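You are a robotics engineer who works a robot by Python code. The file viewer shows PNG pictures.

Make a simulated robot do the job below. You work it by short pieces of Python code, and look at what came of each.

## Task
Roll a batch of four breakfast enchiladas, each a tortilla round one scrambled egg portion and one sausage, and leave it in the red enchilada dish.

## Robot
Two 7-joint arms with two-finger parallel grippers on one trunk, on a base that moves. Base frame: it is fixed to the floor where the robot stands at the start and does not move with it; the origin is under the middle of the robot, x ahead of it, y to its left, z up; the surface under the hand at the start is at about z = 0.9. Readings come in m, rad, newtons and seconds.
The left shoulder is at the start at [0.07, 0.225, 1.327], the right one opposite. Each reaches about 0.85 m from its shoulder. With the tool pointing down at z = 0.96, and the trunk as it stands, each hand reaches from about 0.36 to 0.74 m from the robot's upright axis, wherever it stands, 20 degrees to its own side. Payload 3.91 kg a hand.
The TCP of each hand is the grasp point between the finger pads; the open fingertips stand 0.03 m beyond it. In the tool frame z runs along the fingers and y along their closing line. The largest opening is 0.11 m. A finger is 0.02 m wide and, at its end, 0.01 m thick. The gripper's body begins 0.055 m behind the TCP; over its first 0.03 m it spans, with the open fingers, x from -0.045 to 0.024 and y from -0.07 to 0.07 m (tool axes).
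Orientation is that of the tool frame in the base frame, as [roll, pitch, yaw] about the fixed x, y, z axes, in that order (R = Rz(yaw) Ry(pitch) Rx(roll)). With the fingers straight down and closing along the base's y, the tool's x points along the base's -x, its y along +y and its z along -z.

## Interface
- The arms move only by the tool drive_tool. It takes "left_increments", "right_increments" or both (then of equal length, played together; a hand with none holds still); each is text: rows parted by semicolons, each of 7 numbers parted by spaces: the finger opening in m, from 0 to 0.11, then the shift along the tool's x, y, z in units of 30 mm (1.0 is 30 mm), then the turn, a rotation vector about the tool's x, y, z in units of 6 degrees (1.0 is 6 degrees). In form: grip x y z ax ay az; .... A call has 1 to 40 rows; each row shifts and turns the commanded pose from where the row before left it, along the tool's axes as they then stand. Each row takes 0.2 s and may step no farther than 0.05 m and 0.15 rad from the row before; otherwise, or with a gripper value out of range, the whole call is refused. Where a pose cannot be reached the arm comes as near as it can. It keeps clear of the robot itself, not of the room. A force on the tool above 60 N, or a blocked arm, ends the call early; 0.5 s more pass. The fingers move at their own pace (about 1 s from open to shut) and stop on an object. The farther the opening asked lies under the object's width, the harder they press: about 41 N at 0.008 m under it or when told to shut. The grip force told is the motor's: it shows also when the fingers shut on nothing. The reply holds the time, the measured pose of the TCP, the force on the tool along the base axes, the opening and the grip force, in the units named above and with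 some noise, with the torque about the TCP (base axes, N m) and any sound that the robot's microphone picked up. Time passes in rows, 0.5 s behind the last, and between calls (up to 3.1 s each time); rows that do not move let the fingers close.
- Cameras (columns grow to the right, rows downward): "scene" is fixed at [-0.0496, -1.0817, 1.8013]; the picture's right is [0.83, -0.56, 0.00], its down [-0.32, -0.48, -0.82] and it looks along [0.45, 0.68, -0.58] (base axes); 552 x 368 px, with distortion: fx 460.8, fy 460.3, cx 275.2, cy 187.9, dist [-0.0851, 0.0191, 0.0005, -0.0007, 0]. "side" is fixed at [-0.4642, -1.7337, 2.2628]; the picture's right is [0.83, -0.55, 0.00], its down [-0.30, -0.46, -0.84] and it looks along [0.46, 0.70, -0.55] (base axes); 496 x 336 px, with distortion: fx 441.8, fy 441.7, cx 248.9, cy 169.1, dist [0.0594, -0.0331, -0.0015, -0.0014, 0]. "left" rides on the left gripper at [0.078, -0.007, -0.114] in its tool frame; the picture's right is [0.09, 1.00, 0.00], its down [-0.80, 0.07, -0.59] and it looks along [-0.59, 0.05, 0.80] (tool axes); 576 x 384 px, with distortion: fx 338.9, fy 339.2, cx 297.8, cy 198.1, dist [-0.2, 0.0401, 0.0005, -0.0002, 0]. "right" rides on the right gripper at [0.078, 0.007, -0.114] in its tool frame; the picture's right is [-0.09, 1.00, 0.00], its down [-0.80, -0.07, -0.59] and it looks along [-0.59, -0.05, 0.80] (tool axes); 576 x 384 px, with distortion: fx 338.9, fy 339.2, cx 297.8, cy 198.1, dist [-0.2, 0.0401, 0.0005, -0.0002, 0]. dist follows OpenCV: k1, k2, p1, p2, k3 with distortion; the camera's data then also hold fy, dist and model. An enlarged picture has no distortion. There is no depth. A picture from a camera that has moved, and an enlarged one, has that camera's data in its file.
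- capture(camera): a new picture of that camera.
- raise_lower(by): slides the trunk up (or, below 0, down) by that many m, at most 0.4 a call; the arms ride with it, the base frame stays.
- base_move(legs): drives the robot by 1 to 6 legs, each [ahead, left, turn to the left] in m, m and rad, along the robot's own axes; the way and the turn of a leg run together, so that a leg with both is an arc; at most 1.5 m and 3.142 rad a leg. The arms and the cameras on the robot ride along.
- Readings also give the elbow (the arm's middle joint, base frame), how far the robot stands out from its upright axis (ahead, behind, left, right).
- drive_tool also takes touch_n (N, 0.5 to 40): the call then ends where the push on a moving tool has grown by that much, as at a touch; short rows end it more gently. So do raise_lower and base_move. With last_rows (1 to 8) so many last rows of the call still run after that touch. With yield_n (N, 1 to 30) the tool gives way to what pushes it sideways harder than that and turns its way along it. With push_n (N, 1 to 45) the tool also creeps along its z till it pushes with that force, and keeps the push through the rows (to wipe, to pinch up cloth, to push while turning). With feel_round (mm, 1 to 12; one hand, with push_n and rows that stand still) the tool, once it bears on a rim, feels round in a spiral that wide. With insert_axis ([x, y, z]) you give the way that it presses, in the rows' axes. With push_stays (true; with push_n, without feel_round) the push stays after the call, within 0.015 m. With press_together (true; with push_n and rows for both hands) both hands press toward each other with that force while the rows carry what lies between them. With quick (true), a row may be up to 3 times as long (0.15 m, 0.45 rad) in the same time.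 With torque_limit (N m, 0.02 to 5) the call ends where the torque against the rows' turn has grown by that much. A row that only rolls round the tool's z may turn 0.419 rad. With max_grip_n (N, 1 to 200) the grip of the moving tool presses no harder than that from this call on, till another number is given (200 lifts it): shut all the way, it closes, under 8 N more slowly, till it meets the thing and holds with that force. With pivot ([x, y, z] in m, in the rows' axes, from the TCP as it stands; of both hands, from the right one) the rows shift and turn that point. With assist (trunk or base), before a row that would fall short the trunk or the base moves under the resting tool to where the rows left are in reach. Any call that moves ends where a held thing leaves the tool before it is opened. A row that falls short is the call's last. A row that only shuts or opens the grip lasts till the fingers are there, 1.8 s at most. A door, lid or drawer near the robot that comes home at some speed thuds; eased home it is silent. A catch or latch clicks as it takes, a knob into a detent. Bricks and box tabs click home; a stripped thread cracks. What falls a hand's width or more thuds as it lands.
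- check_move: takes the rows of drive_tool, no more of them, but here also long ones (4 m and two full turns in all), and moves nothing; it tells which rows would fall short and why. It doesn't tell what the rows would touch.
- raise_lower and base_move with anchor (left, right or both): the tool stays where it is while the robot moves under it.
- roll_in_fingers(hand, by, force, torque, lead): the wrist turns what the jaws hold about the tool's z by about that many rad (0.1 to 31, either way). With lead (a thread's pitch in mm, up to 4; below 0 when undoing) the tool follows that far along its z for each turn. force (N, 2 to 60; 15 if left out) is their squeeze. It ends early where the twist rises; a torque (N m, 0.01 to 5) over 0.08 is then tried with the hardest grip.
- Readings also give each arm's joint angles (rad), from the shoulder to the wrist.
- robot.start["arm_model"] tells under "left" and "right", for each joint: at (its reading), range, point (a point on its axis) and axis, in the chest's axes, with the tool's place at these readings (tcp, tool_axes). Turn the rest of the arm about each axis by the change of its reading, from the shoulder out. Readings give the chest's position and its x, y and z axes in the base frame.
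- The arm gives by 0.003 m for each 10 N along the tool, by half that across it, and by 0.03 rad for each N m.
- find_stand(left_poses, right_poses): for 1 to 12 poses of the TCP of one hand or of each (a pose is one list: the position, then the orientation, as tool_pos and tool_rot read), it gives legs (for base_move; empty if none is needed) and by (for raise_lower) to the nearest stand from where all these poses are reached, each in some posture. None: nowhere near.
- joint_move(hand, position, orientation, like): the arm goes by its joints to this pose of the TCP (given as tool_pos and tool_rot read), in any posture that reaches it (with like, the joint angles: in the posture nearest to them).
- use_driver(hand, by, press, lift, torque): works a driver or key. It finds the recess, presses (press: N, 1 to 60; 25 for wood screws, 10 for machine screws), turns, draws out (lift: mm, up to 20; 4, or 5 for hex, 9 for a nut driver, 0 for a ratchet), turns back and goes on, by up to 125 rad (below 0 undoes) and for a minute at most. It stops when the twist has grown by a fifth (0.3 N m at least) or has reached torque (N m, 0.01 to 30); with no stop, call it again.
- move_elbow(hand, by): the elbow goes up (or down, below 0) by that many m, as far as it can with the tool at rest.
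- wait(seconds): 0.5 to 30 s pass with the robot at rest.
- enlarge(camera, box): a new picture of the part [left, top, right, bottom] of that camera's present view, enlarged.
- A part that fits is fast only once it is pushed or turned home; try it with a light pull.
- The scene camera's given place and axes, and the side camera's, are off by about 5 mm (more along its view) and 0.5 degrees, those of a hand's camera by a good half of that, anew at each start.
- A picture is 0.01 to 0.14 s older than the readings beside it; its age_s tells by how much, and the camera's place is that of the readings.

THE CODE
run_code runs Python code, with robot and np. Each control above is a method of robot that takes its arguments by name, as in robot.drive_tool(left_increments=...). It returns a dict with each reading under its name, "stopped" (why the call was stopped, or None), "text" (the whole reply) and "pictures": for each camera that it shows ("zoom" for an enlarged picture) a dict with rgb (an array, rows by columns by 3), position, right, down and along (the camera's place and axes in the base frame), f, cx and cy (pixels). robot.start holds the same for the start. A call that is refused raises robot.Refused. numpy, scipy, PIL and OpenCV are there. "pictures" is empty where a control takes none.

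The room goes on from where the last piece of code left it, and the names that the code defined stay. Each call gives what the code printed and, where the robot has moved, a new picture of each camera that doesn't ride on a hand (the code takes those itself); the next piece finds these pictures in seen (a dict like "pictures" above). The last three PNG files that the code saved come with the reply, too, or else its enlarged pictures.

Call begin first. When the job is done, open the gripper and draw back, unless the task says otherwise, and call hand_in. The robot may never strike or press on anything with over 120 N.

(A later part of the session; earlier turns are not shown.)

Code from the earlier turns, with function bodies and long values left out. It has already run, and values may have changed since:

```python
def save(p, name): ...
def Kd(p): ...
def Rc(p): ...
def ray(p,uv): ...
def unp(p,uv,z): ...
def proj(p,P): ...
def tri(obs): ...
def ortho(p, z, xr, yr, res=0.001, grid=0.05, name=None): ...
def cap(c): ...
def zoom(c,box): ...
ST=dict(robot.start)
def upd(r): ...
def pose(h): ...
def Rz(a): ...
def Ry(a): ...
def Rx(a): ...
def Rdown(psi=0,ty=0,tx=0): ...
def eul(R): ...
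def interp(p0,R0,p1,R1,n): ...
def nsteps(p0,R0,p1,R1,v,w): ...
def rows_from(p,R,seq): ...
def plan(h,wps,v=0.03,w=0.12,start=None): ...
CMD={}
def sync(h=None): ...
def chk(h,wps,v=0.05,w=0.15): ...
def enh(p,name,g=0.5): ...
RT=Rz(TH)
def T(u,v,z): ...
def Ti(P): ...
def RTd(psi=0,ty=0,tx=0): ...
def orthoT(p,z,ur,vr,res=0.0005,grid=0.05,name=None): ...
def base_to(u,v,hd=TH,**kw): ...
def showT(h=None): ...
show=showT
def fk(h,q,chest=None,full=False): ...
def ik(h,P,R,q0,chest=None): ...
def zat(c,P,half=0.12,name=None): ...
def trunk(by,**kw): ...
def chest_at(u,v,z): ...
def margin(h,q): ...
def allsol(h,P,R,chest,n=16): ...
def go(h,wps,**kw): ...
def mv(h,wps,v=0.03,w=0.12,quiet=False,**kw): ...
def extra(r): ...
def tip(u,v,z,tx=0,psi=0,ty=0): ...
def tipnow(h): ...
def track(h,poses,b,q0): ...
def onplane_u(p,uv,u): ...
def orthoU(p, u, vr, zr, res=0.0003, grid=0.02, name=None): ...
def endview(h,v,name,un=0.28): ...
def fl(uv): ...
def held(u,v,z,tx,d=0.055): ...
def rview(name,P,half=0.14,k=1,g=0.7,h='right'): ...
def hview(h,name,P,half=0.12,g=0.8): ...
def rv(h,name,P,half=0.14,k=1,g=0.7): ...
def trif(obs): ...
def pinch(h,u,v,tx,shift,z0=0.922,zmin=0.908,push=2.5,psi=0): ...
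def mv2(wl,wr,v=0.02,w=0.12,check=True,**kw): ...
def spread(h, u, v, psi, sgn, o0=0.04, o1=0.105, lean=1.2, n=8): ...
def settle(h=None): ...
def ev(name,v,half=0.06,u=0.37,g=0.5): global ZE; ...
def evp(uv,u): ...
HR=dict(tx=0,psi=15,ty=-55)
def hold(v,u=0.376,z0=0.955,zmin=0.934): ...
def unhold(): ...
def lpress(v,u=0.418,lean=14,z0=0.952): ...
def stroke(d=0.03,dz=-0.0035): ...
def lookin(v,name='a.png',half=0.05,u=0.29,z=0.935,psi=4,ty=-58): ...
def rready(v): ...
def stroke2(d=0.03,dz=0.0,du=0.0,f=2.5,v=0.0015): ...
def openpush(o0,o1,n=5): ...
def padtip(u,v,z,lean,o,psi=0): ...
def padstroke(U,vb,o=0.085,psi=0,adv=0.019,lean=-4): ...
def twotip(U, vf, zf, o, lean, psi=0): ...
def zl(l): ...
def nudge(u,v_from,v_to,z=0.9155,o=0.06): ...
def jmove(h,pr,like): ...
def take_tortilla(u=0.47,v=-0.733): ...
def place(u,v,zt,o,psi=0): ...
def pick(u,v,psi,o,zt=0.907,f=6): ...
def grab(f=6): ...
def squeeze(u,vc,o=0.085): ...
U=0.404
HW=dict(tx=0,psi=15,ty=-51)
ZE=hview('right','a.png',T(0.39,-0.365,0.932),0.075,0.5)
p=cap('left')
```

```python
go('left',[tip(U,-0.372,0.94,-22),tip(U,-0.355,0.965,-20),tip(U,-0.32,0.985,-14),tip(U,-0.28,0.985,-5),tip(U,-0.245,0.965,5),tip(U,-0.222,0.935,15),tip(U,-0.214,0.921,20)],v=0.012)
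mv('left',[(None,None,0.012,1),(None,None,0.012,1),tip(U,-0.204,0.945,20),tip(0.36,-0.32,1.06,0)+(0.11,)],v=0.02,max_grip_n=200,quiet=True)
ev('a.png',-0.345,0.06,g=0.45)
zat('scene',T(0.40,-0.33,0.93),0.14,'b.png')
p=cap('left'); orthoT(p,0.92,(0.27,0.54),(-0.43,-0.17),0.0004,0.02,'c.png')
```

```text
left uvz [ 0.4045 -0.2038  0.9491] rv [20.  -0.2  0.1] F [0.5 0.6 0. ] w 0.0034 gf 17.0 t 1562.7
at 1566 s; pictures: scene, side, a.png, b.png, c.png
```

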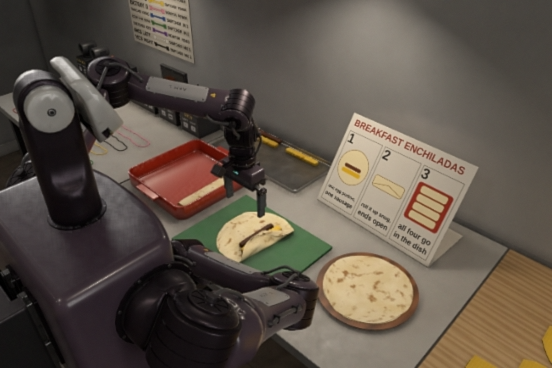

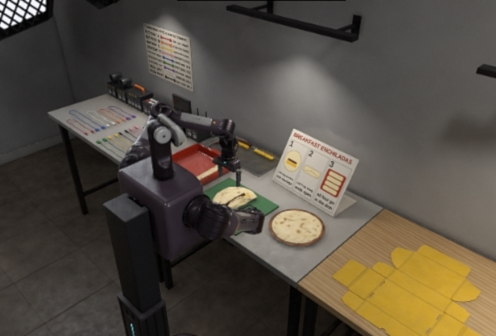

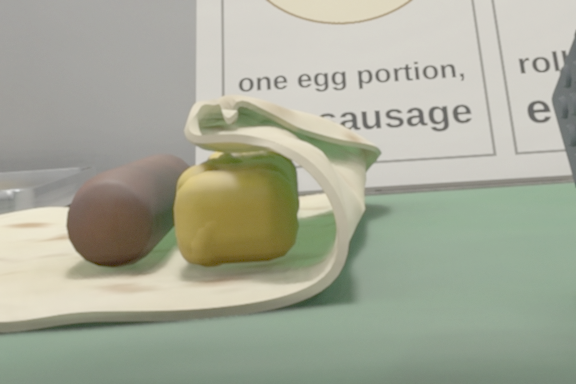

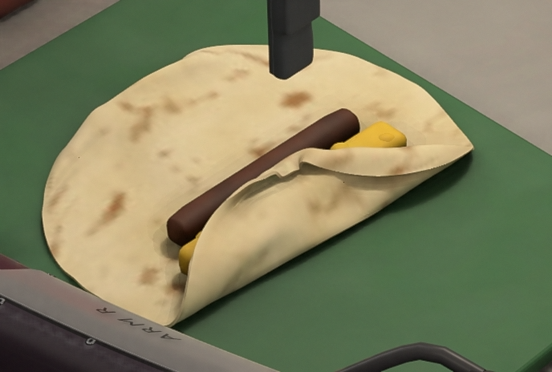

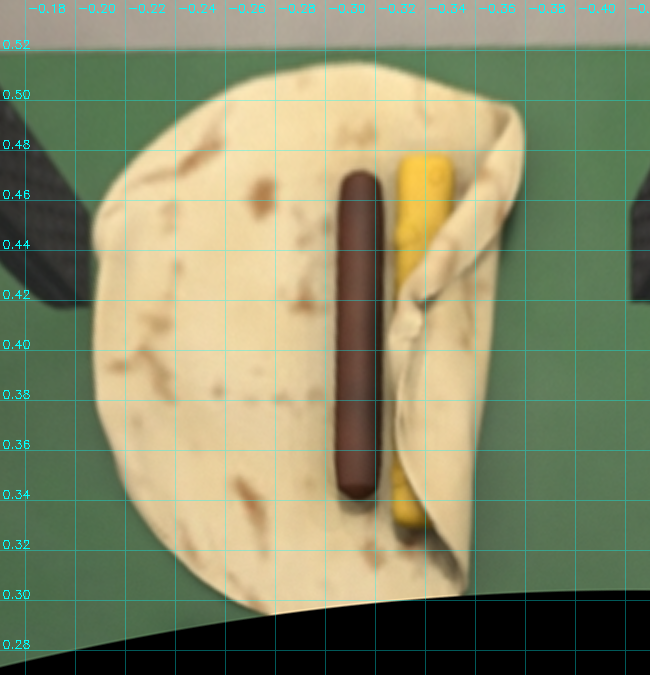

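```python
U=0.402
go('left',[tip(U,-0.331,0.985,8)+(0.02,),(None,None,0.02,1),tip(U,-0.331,0.955,8)],v=0.03,quiet=True,max_grip_n=200)
settle('left')
mv('left',[tip(U,-0.331,0.949,8)],v=0.01,quiet=True)
mv('left',[tip(U,-0.331,0.931,8)],v=0.002,touch_n=1.5)
print(tipnow('left'))
ev('a.png',-0.335,0.05,g=0.45)
mv('left',[(None,None,0.02,3)],push_n=1.5)
P,R=CMD['left']; d=RT@np.array([0,-0.005,0.001])
mv('left',[(None,None,0.0,1),(P+d,None,0.0,2),(None,None,0.0,1)],max_grip_n=15)
print(tipnow('left'))
ev('b.png',-0.335,0.05,g=0.45)
hview('left','c.png',T(0.40,-0.335,0.93),0.07)
```

```text
offset left [-0.0024  0.0005  0.0001]
  >> stopped in row 8 (left hand): the force on the tool changed by as much as was asked; the commanded pose now lies on the row's line, as far along as the tool got
left uvz [ 0.4038 -0.3273  0.9661] rv [ 7.9 -0.3  0. ] F [0.7 0.6 1. ] w 0.0203 gf 0.5 t 1571.0
[ 0.4039 -0.3314  0.9364]
left uvz [ 0.4033 -0.3275  0.966 ] rv [ 7.9 -0.4  0. ] F [0.1 1.1 1.7] w 0.0203 gf 0.2 t 1571.9
left uvz [ 0.4029 -0.3324  0.9674] rv [ 7.8 -0.2  0.1] F [0.1 0.2 3.7] w 0.0039 gf 16.9 t 1574.0
[ 0.403  -0.3365  0.9377]
at 1574 s; pictures: scene, side, a.png, b.png, c.png
```

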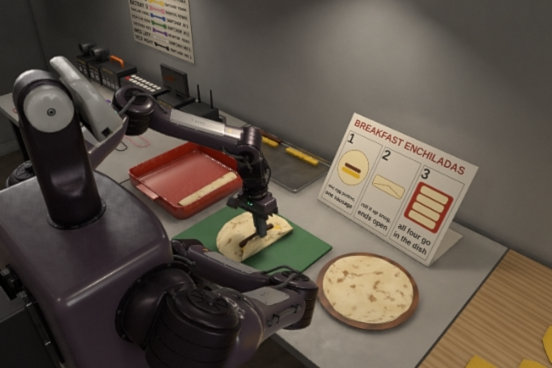

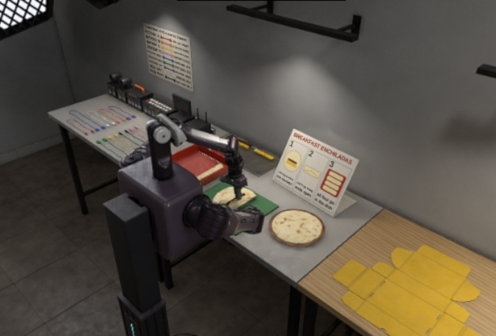

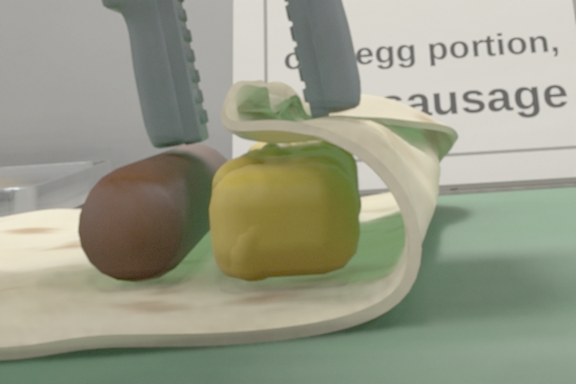

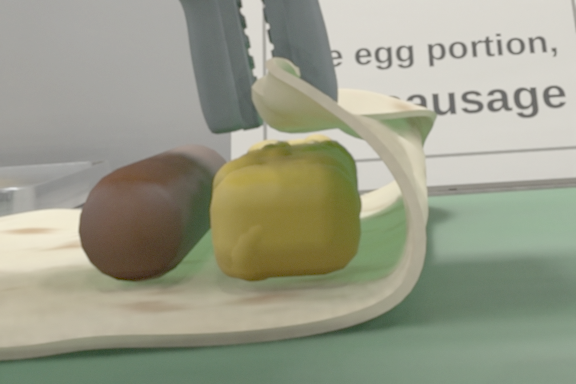

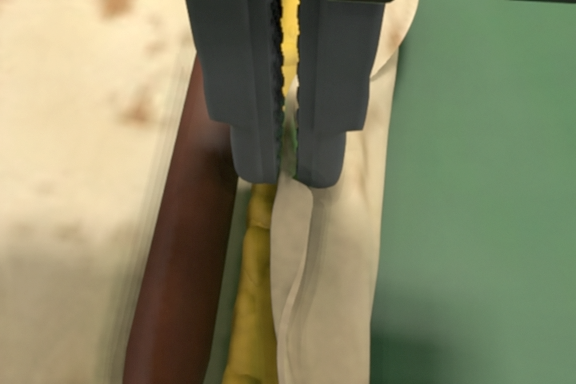

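```python
go('left',[tip(U,-0.333,0.946,15),tip(U,-0.318,0.945,35),tip(U,-0.30,0.942,42)],v=0.005)
ev('a.png',-0.32,0.06,g=0.45)
go('left',[tip(U,-0.285,0.937,42),tip(U,-0.278,0.931,42)],v=0.004)
lookin(-0.31,'b.png',0.06,u=0.262)
zat('scene',T(0.40,-0.31,0.93),0.14,'c.png')
```

```text
left uvz [ 0.403  -0.2824  0.9632] rv [42.  -0.2  0.1] F [-0.3 -0.9 -0.5] w 0.0039 gf 17.0 t 1577.3
left uvz [ 0.403  -0.2594  0.9532] rv [42.  -0.2  0.1] F [-1.  -1.6  1. ] w 0.0039 gf 17.1 t 1579.1
cam [ 0.098 -0.317  0.945]
at 1581 s; pictures: scene, side, a.png, b.png, c.png
```

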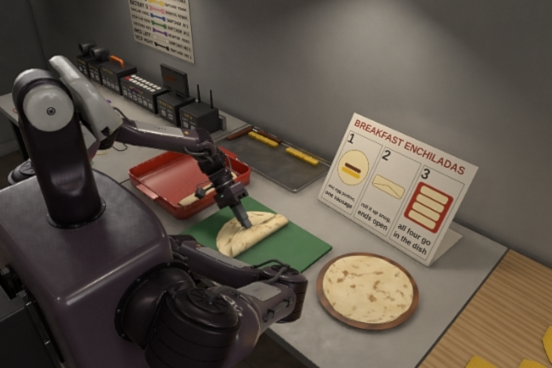

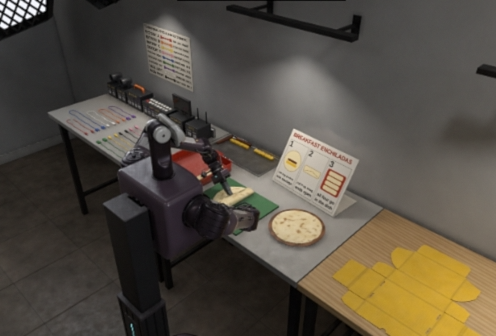

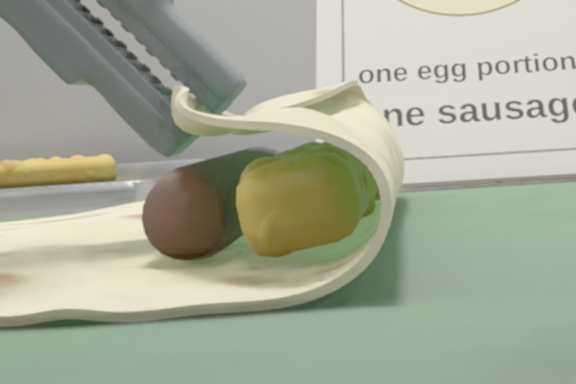

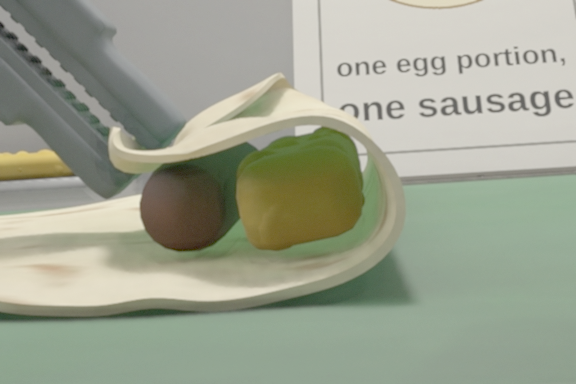

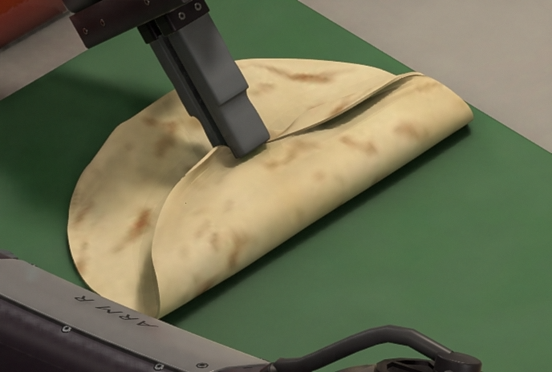

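```python
print('saus',evp((183,208),0.342),'egg',evp((298,200),0.332))
rready(-0.315)
hold(-0.315,u=0.366,z0=0.957)
P,R=CMD['right']
mv('right',[(P+np.array([0,0,-0.0006]),R),(None,None,0.0,2)],v=0.002)
mv('left',[(None,None,0.01,1),(None,None,0.01,1),tip(U,-0.264,0.947,42),tip(U,-0.25,0.975,30)],v=0.012,max_grip_n=200,quiet=True)
go('left',[tip(0.42,-0.29,1.03,0)+(0.11,)],v=0.03,quiet=True)
ev('a.png',-0.30,0.07,u=0.38)
p=cap('left')
orthoT(p,0.936,(0.33,0.54),(-0.36,-0.17),0.0003,0.01,'b.png')
zat('scene',T(0.45,-0.31,0.93),0.09,'c.png')
```

```text
saus [ 0.342  -0.2907  0.9256] egg [ 0.332  -0.313   0.9265]
offset right [ 0.0002  0.0019 -0.002 ]
  >> stopped in row 7 (right hand): the force on the tool changed by as much as was asked; the commanded pose now lies on the row's line, as far along as the tool got
right uvz [ 0.3386 -0.3216  0.9624] rv [ -6.6 -54.6 -14.1] F [ 0.2 -0.6  1.7] w 0.0 gf 28.2 t 1588.2
hold tip [ 0.3624 -0.3155  0.9451]
right uvz [ 0.3386 -0.3219  0.9621] rv [ -6.6 -54.7 -14.1] F [-1.2 -0.7  2.5] w 0.0 gf 28.5 t 1588.9
at 1593 s; pictures: scene, side, a.png, b.png, c.png
```

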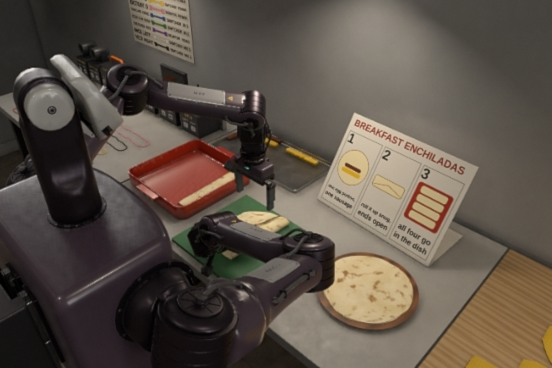

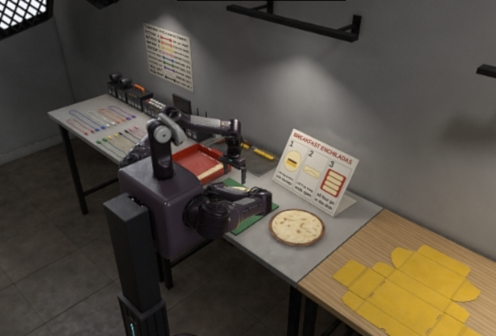

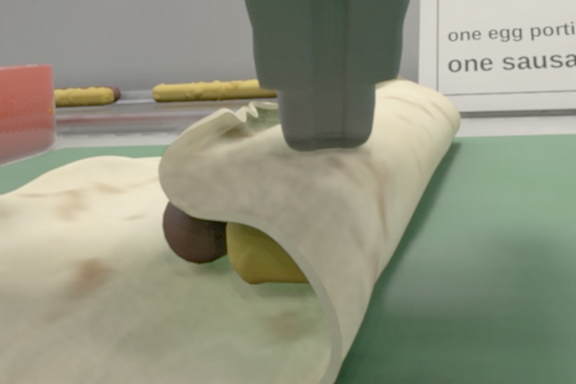

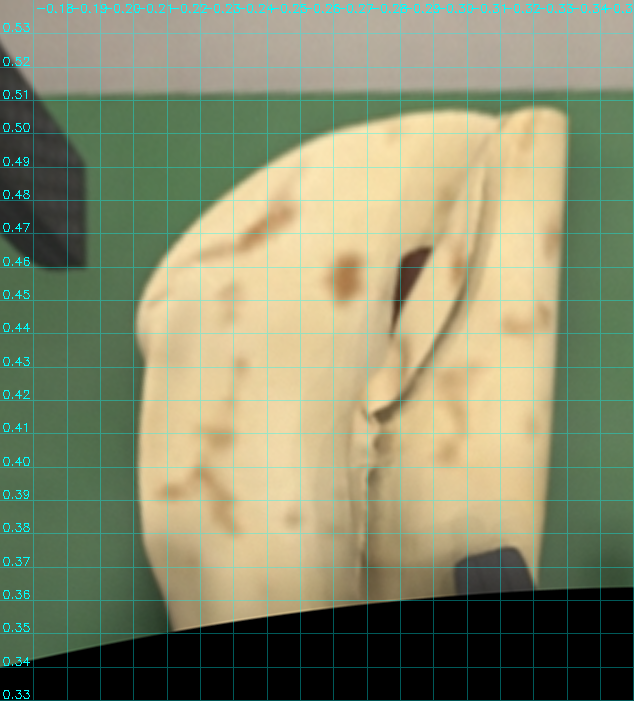

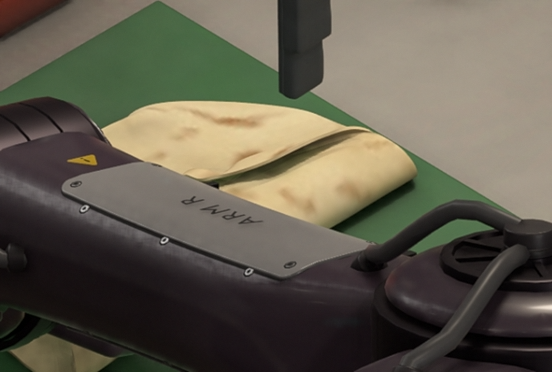

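```python
def wipe(u,vs,v0,ztop=0.9395,zs=0.9235,Rr=0.0125,zend=0.918):
    go('left',[tip(u,v0,0.965)+(0.0,),(None,None,0.0,1),tip(u,v0,0.95)],v=0.025,quiet=True,max_grip_n=200)
    settle('left')
    mv('left',[tip(u,v0,ztop)],v=0.003,touch_n=2,quiet=True)
    z0=max(tipnow('left')[2]+0.0003,ztop)
    w=[tip(u,vs+0.004,z0)] if v0<vs else []
    for th in (10,35,60,85):
        a=np.radians(th); w.append(tip(u,vs+0.008+Rr*np.sin(a),zs+Rr*np.cos(a)+0.0005))
    w.append(tip(u,vs+0.008+Rr,zend))
    r=mv('left',w,v=0.003,touch_n=6); print(tipnow('left'))
def wipe_out():
    t=tipnow('left'); mv('left',[tip(t[0],t[1]+0.012,t[2]+0.003),tip(t[0],t[1]+0.014,0.96)],v=0.01,quiet=True)
wipe(0.445,-0.296,-0.326)
ev('a.png',-0.29,0.06,u=0.39)
hview('left','b.png',T(0.43,-0.29,0.93),0.08)
wipe_out()
go('left',[tip(0.42,-0.27,1.02,0)+(0.09,)],v=0.03,quiet=True)
p=cap('left')
orthoT(p,0.93,(0.33,0.54),(-0.36,-0.17),0.0003,0.01,'c.png')
```

```text
offset left [ 0.0029 -0.0011 -0.0019]
  >> stopped in row 23 (left hand): the force on the tool changed by as much as was asked; the commanded pose now lies on the row's line, as far along as the tool got
left uvz [ 0.4449 -0.2746  0.9589] rv [-0.2 -0.2 -0.2] F [-0.1  1.9  1.5] w 0.0 gf 31.9 t 1602.1
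[ 0.445  -0.2745  0.9289]
at 1605 s; pictures: scene, side, a.png, b.png, c.png
```

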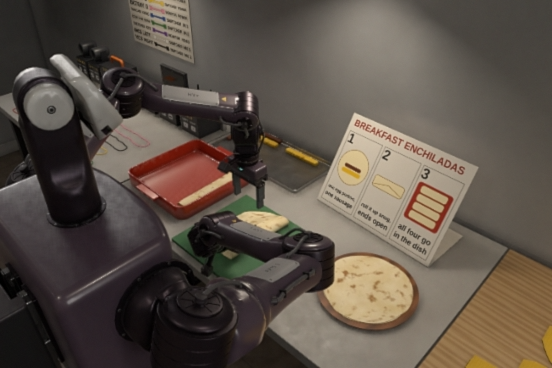

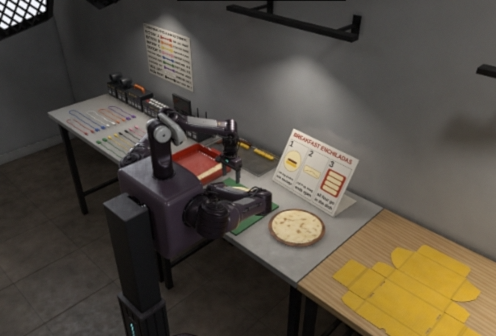

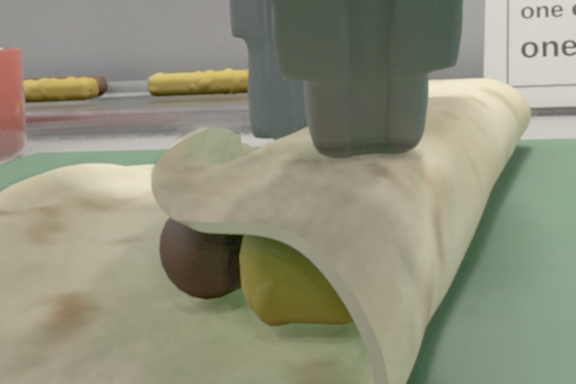

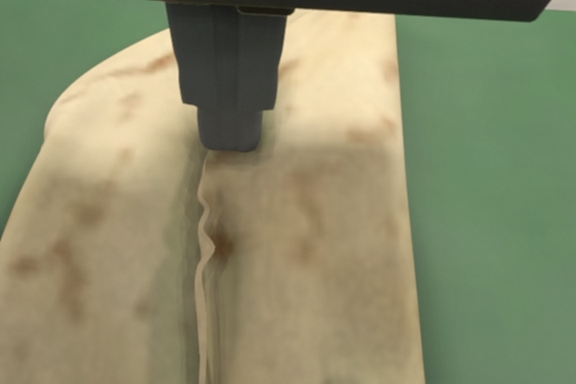

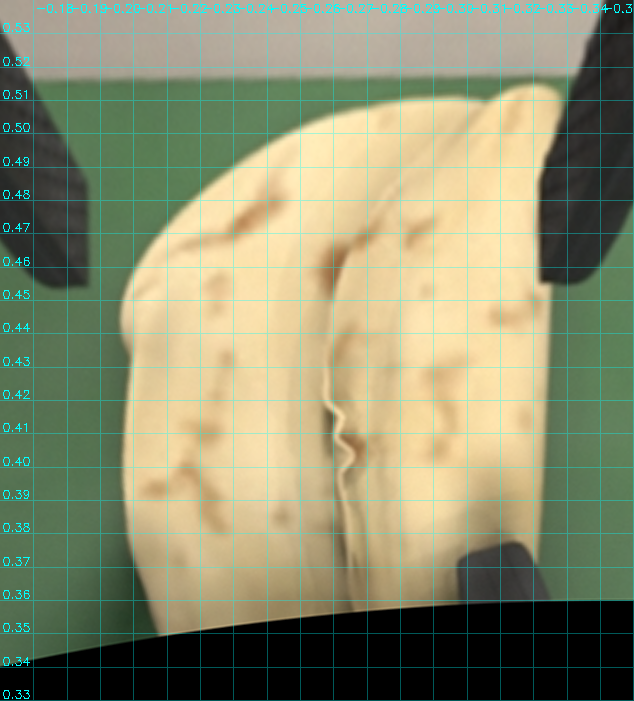

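```python
for uu in (0.44,0.418,0.397):
    wipe(uu,-0.2905,-0.29,ztop=0.938,zend=0.9205)
    if uu==0.397: ev('a.png',-0.285,0.06,u=0.39)
    wipe_out()
go('left',[tip(0.42,-0.26,1.02,0)+(0.09,)],v=0.03,quiet=True)
ev('b.png',-0.285,0.06,u=0.39)
p=cap('left')
orthoT(p,0.925,(0.33,0.54),(-0.36,-0.17),0.0003,0.01,'c.png')
```

```text
offset left [ 0.0007 -0.0006 -0.0002]
left uvz [ 0.4391 -0.2702  0.9497] rv [-0.2 -0.5 -0.2] F [-0.1 -0.2 -0.2] w 0.0 gf 32.2 t 1610.8
[ 0.4394 -0.2701  0.9197]
offset left [-0.0029 -0.0014 -0.0013]
left uvz [ 0.4189 -0.27    0.9505] rv [-0.2 -0.5 -0.2] F [ 0.7 -0.8 -0.2] w 0.0 gf 32.0 t 1618.0
[ 0.4192 -0.2699  0.9205]
offset left [ 0.0005  0.     -0.0002]
left uvz [ 0.3992 -0.2696  0.9507] rv [-0.1 -0.5 -0.2] F [-1.6 -0.1  0.2] w 0.0 gf 31.8 t 1625.3
[ 0.3994 -0.2695  0.9207]
at 1628 s; pictures: scene, side, a.png, b.png, c.png
```

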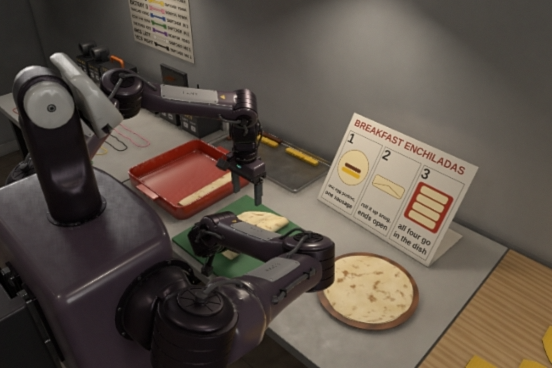

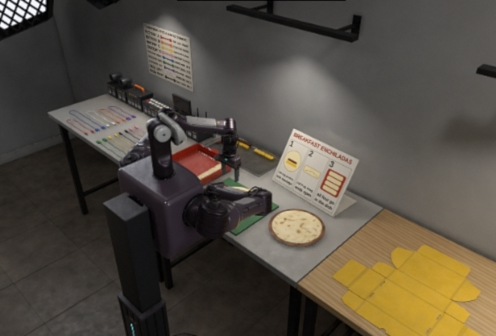

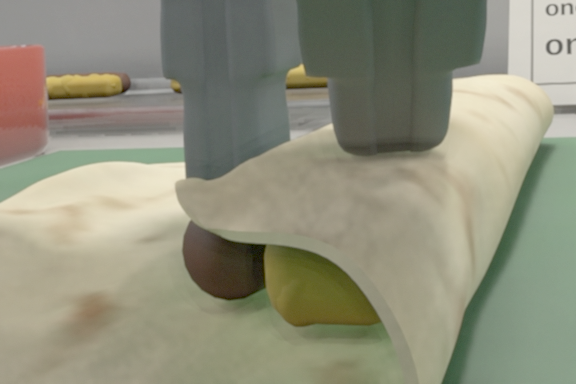

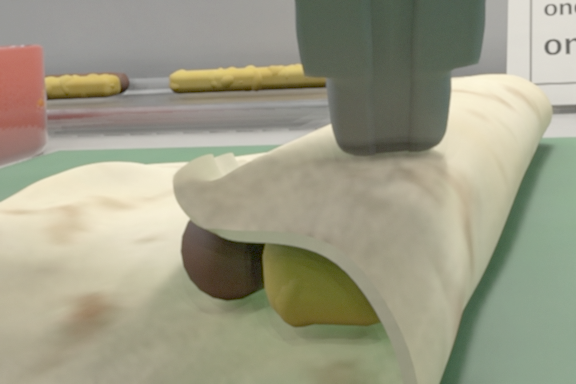

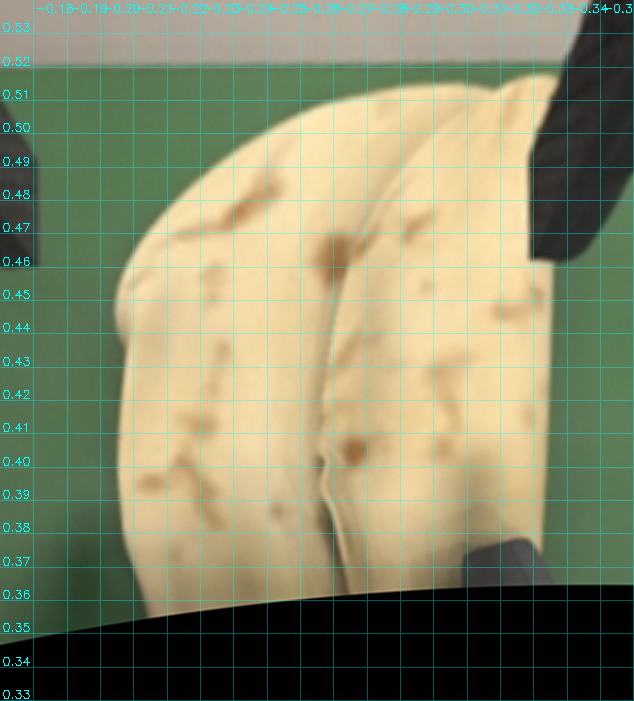

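```python
go('left',[tip(U,-0.2835,0.975,0)+(0.0,)],v=0.025,quiet=True,max_grip_n=200)
lpress(-0.2835,u=0.404,lean=0,z0=0.948)
unhold()
lookin(-0.315,'a.png',0.06,u=0.262)
stroke2(-0.04,0.001,0,f=2,v=0.002)
ev('b.png',-0.325,0.06,g=0.45)
t=tipnow('left')
mv('left',[tip(t[0],t[1],0.945,0)],v=0.003,quiet=True)
go('left',[tip(t[0],t[1],0.97,0),tip(0.36,-0.31,1.06,0)+(0.11,)],v=0.02,quiet=True)
ev('a.png',-0.325,0.06,g=0.45)
p=cap('left'); orthoT(p,0.925,(0.27,0.54),(-0.43,-0.17),0.0004,0.02,'c.png')
```

```text
offset left [0.002  0.001  0.0007]
  >> stopped in row 7 (left hand): the force on the tool changed by as much as was asked; the commanded pose now lies on the row's line, as far along as the tool got
left uvz [ 0.4031 -0.284   0.9643] rv [-0.1 -0.1 -0.3] F [1.  0.1 2.1] w 0.0 gf 31.7 t 1634.2
press tip [ 0.4031 -0.2839  0.9343]
cam [ 0.096 -0.324  0.947]
left uvz [ 0.4029 -0.3238  0.9663] rv [-0.3 -0.1 -0.3] F [-0.   0.3  0.9] w 0.0 gf 32.2 t 1642.1
stroke tip [ 0.4029 -0.3237  0.9363]
at 1645 s; pictures: scene, side, b.png, a.png, c.png
```

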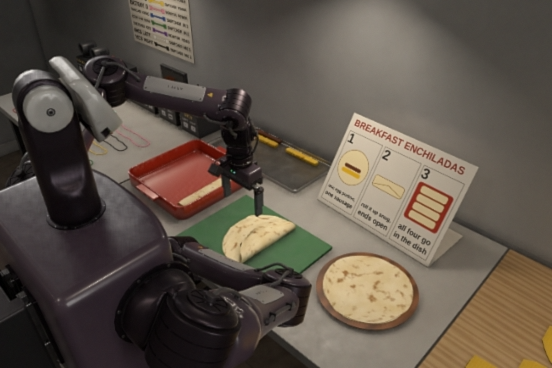

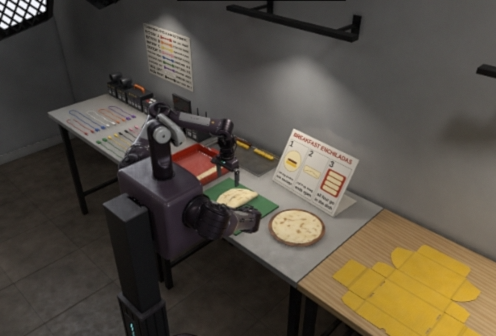

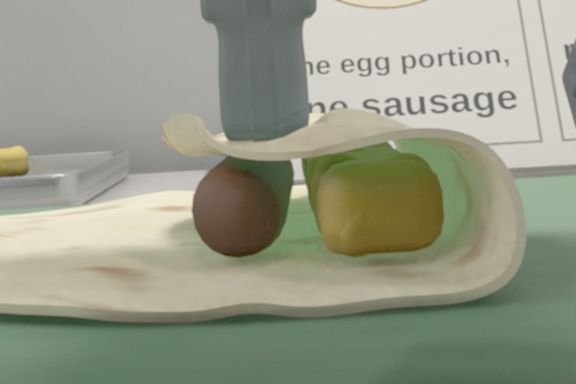

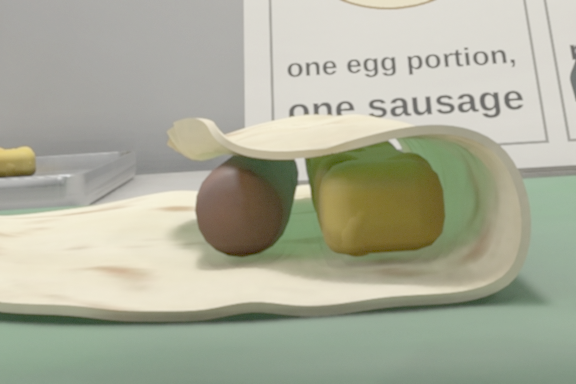

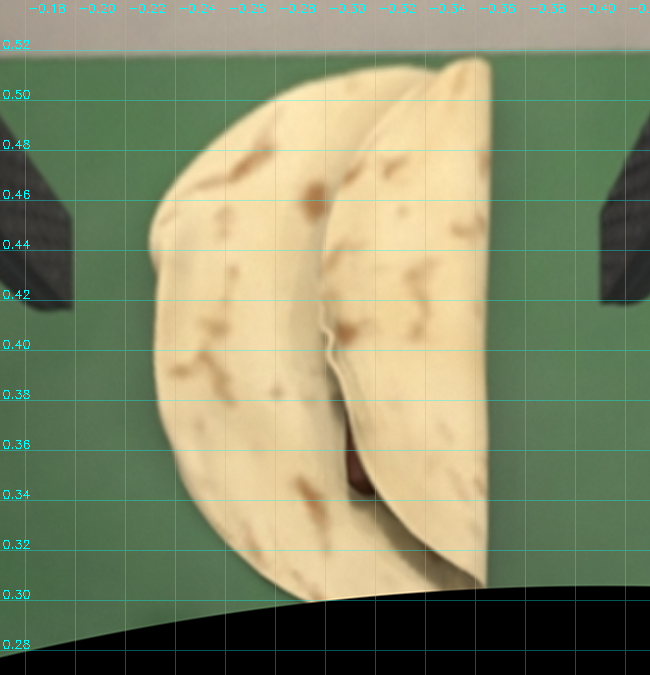

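```python
U=0.403
go('left',[tip(U,-0.2405,0.97,3)+(0.026,),(None,None,0.026,1),tip(U,-0.2405,0.936,3)],v=0.025,quiet=True,max_grip_n=200)
settle('left')
pinch('left',U,-0.2405,3,-0.005,z0=0.925,push=3)
assert ST['left_gripper_width']>0.0012
go('left',[tip(U,-0.247,0.921,3),tip(U,-0.258,0.942,0),tip(U,-0.28,0.96,-8),tip(U,-0.305,0.962,-16),tip(U,-0.325,0.954,-22),tip(U,-0.335,0.946,-23)],v=0.008)
ev('a.png',-0.325,0.06,g=0.45)
go('left',[tip(U,-0.355,0.9445,-23)],v=0.003)
ev('b.png',-0.325,0.06,g=0.45)
p=cap('left'); orthoT(p,0.926,(0.32,0.50),(-0.41,-0.27),0.0003,0.01,'c.png')
```

```text
offset left [ 0.0005 -0.0012 -0.0015]
  >> stopped in row 8 (left hand): the force on the tool changed by as much as was asked; the commanded pose now lies on the row's line, as far along as the tool got
left uvz [ 0.4019 -0.2383  0.9425] rv [ 2.8 -0.1 -0.1] F [-0.3  1.   4.2] w 0.0259 gf 0.0 t 1651.0
left uvz [ 0.4017 -0.2425  0.9436] rv [ 2.8 -0.6  0. ] F [0.9 1.7 4.8] w 0.0036 gf 17.9 t 1653.8
tip [ 0.402  -0.244   0.9136]
left uvz [ 0.4027 -0.347   0.9716] rv [-23.   -0.3  -0.1] F [ 0.1  0.4 -0.5] w 0.0031 gf 17.5 t 1658.5
left uvz [ 0.4021 -0.367   0.9699] rv [-23.   -0.3  -0.1] F [0.6 0.7 0.8] w 0.0034 gf 18.0 t 1660.3
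at 1660 s; pictures: scene, side, a.png, b.png, c.png
```

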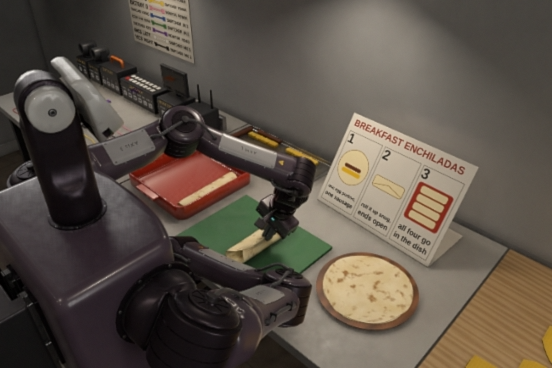

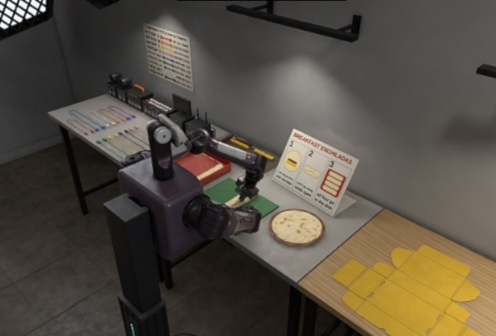

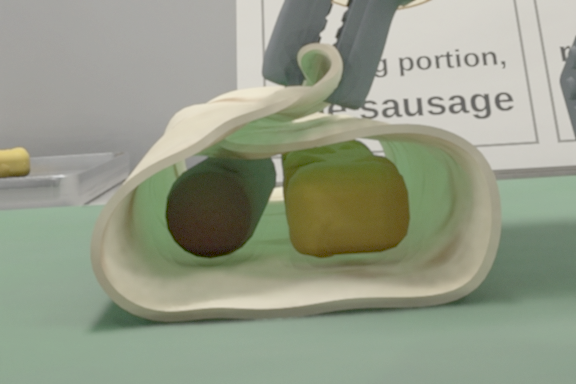

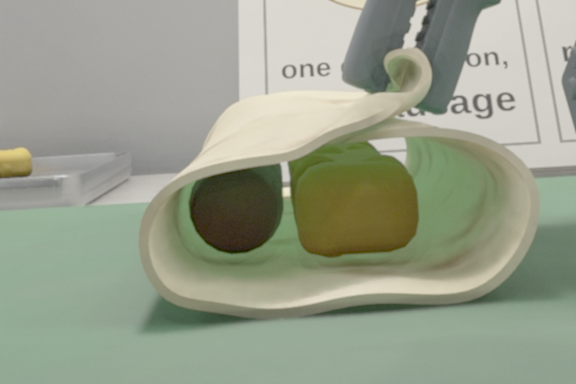

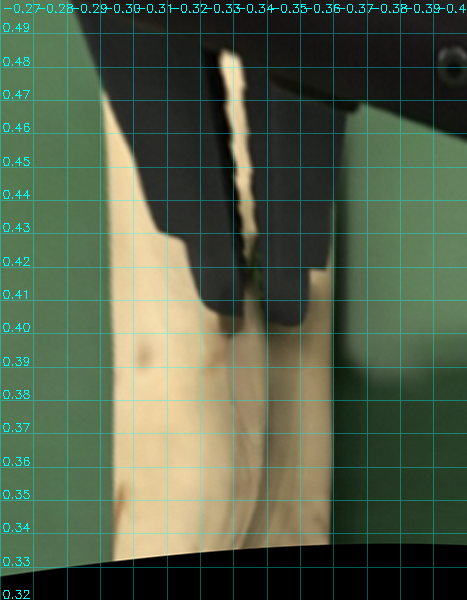

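```python
import inspect
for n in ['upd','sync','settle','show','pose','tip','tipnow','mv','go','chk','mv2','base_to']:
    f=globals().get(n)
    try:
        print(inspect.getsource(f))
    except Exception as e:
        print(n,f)
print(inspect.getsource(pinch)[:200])
print(tipnow('left'),tipnow('right'))
ev('a.png',-0.335,0.06,g=0.45)
zat('scene',T(0.40,-0.34,0.93),0.14,'b.png')
hview('left','c.png',T(0.40,-0.345,0.93),0.10)
```

```text
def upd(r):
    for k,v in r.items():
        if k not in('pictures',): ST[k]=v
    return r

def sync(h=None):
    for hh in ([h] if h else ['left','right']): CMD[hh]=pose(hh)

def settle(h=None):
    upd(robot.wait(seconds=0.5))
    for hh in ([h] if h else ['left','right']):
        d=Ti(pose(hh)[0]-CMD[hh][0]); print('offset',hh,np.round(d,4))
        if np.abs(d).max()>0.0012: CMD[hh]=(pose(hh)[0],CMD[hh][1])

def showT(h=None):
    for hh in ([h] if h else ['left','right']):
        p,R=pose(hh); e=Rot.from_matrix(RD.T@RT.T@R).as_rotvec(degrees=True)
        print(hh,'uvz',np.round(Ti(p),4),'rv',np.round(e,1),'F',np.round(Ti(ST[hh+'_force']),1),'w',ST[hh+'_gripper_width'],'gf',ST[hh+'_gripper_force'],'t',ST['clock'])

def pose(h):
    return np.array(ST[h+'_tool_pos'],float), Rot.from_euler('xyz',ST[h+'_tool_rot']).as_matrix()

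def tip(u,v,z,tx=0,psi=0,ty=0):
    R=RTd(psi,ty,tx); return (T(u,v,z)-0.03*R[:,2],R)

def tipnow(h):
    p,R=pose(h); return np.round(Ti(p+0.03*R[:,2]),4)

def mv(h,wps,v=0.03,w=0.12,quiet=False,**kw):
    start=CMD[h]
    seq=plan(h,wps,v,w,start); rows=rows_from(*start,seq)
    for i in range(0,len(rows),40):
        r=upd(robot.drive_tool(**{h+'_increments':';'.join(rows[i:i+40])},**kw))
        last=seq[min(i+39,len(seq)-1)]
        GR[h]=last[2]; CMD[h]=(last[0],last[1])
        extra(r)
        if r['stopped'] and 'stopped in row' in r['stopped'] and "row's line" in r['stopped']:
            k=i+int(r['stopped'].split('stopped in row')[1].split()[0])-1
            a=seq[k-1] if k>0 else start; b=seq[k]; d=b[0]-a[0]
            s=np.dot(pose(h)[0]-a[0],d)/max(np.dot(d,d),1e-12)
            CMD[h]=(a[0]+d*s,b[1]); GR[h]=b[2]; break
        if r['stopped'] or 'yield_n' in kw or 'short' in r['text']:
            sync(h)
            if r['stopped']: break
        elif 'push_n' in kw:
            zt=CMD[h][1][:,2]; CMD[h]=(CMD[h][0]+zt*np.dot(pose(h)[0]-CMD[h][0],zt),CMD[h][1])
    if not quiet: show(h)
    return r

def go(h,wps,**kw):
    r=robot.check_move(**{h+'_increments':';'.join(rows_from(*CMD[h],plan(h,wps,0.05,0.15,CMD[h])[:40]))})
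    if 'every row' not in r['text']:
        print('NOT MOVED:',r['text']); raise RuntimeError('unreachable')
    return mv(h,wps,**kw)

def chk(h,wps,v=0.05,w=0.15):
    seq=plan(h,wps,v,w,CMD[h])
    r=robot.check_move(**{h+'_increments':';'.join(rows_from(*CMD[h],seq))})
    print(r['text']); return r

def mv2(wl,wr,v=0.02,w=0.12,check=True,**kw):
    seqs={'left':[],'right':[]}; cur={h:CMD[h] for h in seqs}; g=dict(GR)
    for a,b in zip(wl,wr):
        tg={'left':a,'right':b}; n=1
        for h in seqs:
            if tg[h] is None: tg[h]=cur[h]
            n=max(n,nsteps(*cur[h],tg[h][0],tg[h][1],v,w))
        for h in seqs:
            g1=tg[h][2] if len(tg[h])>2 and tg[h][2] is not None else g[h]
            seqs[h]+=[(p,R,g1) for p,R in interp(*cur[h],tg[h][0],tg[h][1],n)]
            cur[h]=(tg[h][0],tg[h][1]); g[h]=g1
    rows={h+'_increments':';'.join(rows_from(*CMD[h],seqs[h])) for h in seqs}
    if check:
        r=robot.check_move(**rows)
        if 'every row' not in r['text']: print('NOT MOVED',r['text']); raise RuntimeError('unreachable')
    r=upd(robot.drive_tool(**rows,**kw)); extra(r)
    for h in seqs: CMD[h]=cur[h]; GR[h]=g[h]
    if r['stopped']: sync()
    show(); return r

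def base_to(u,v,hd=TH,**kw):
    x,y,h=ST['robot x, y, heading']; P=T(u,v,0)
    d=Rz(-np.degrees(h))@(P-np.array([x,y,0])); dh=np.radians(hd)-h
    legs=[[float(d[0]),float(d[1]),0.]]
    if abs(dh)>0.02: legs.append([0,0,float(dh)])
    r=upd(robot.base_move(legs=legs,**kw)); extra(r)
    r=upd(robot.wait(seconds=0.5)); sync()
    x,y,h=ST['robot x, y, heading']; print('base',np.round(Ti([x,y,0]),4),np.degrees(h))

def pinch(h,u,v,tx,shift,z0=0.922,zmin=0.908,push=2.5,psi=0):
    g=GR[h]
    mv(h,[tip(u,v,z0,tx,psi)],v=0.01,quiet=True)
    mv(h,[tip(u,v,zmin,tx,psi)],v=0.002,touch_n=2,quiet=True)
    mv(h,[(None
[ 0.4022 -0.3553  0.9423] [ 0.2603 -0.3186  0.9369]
at 1660 s; pictures: a.png, b.png, c.png
```

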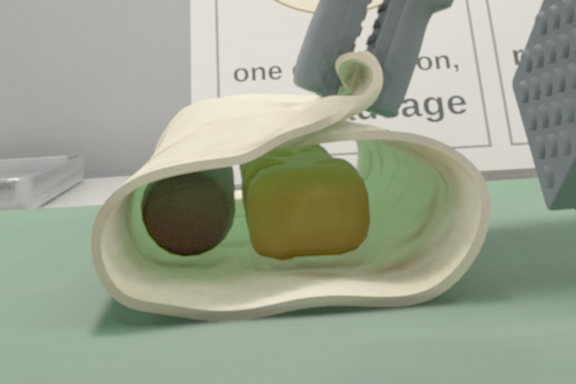

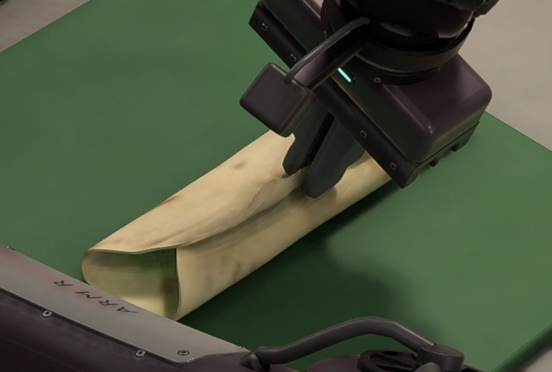

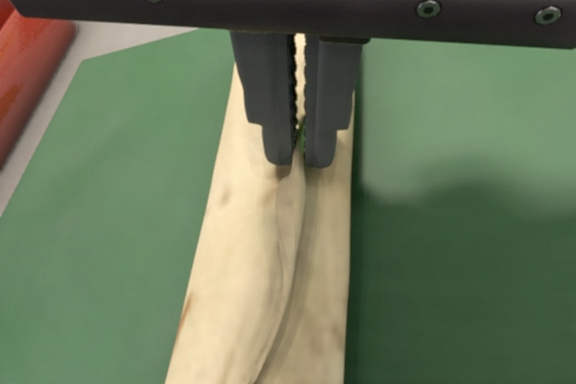

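```python
print(evp((487,205),0.31),evp((487,205),0.33),evp((95,250),0.31),evp((368,205),0.335), evp((440,200),0.40))
go('right',[tip(0.262,-0.33,0.965,0,4,-58),tip(0.29,-0.395,0.975,**HW)+(0.0,),(None,None,0.0,2),tip(0.355,-0.395,0.945,**HW),tip(0.37,-0.392,0.93,**HW)],v=0.02,max_grip_n=200)
settle('right')
print(tipnow('right'))
ev('a.png',-0.35,0.07,g=0.45)
zat('scene',T(0.40,-0.34,0.93),0.14,'b.png')
hview('left','c.png',T(0.39,-0.355,0.93),0.10)
```

```text
[ 0.31   -0.3668  0.9255] [ 0.33   -0.3708  0.9235] [ 0.31   -0.3002  0.9221] [ 0.335  -0.3495  0.9245] [ 0.4    -0.374   0.9186]
right uvz [ 0.3475 -0.3977  0.9542] rv [ -6.1 -51.  -14.4] F [ 0.3 -0.2  0.4] w 0.0 gf 20.7 t 1664.1
offset right [-0.0001  0.0002  0.0051]
[ 0.37   -0.3919  0.9351]
at 1665 s; pictures: scene, side, a.png, b.png, c.png
```

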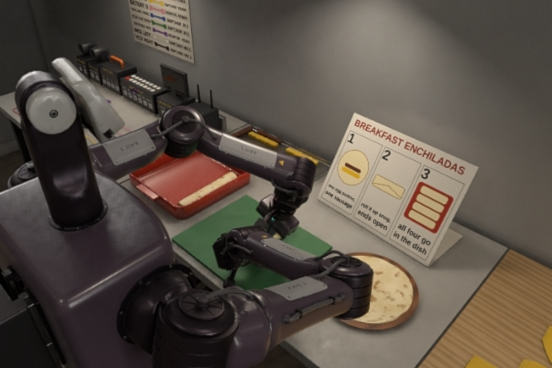

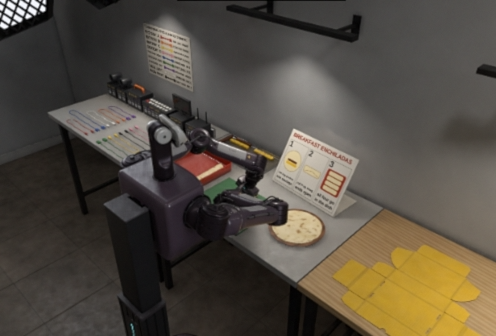

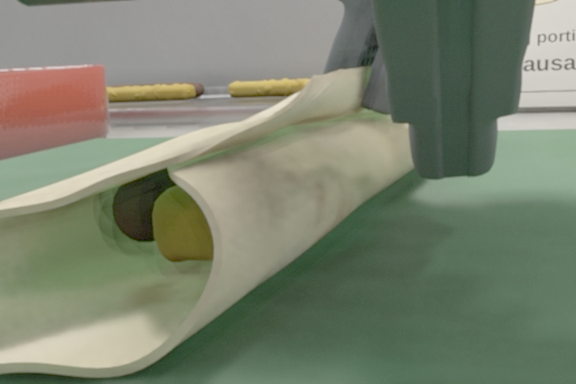

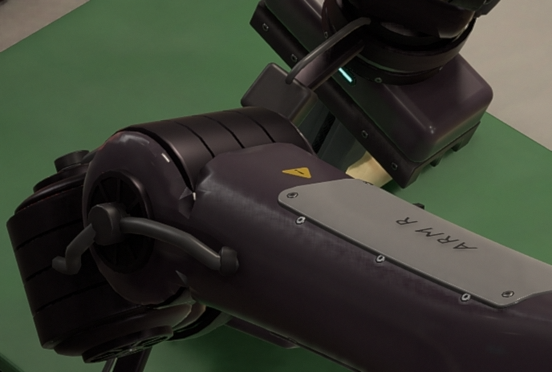

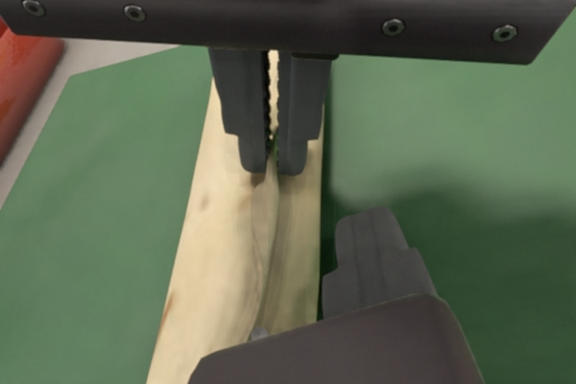

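```python
settle()
mv('right',[tip(0.379,-0.389,0.927,**HW),tip(0.379,-0.3825,0.926,**HW)],v=0.004,touch_n=3)
print(tipnow('right'),tipnow('left'))
mv('left',[tip(0.402,-0.365,0.9425,-23)],v=0.003,touch_n=3)
print(tipnow('left'))
ev('a.png',-0.35,0.07,g=0.45)
hview('left','c.png',T(0.39,-0.355,0.93),0.10)
```

```text
offset left [-0.0007 -0.0007 -0.0019]
offset right [-0.0001  0.      0.    ]
right uvz [ 0.3547 -0.3889  0.9442] rv [ -6.1 -50.8 -14.5] F [-0.1 -0.3 -0.7] w 0.0 gf 20.6 t 1666.7
[ 0.3773 -0.3831  0.9253] [ 0.4024 -0.3555  0.9425]
left uvz [ 0.4015 -0.3759  0.9707] rv [-23.   -0.3  -0.1] F [-0.1 -0.3  0. ] w 0.0034 gf 17.9 t 1668.5
[ 0.4016 -0.3642  0.9431]
at 1668 s; pictures: scene, side, a.png, c.png
```

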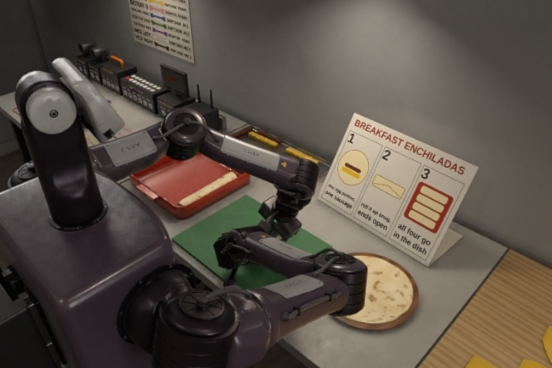

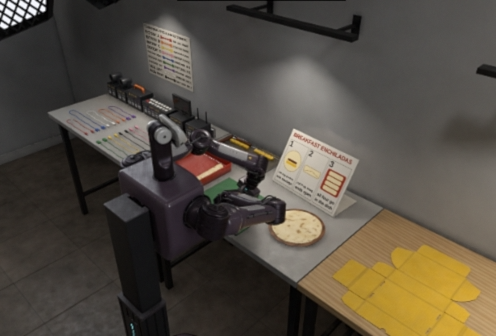

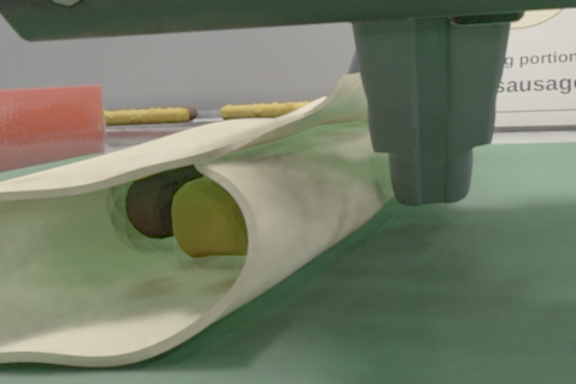

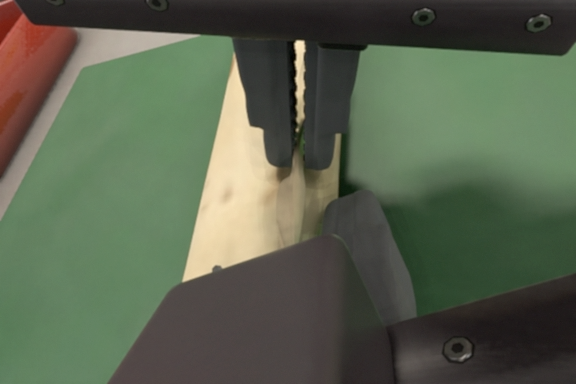

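```python
mv('left',[tip(0.402,-0.378,0.9425,-23)],v=0.003,touch_n=3)
print(tipnow('left'),tipnow('right')); show('right')
ev('a.png',-0.35,0.07,g=0.45)
hview('left','c.png',T(0.39,-0.36,0.93),0.10)
zat('scene',T(0.40,-0.34,0.93),0.14,'b.png')
```

```text
left uvz [ 0.4016 -0.3892  0.9693] rv [-23.   -0.3  -0.1] F [ 0.4  1.7 -0.5] w 0.0034 gf 17.8 t 1669.9
[ 0.4017 -0.3775  0.9417] [ 0.3772 -0.3836  0.9244]
right uvz [ 0.3546 -0.3894  0.9432] rv [ -6.1 -51.  -14.4] F [ 0.4 -0.4  0. ] w 0.0 gf 20.7 t 1669.9
at 1670 s; pictures: scene, side, a.png, c.png, b.png
```

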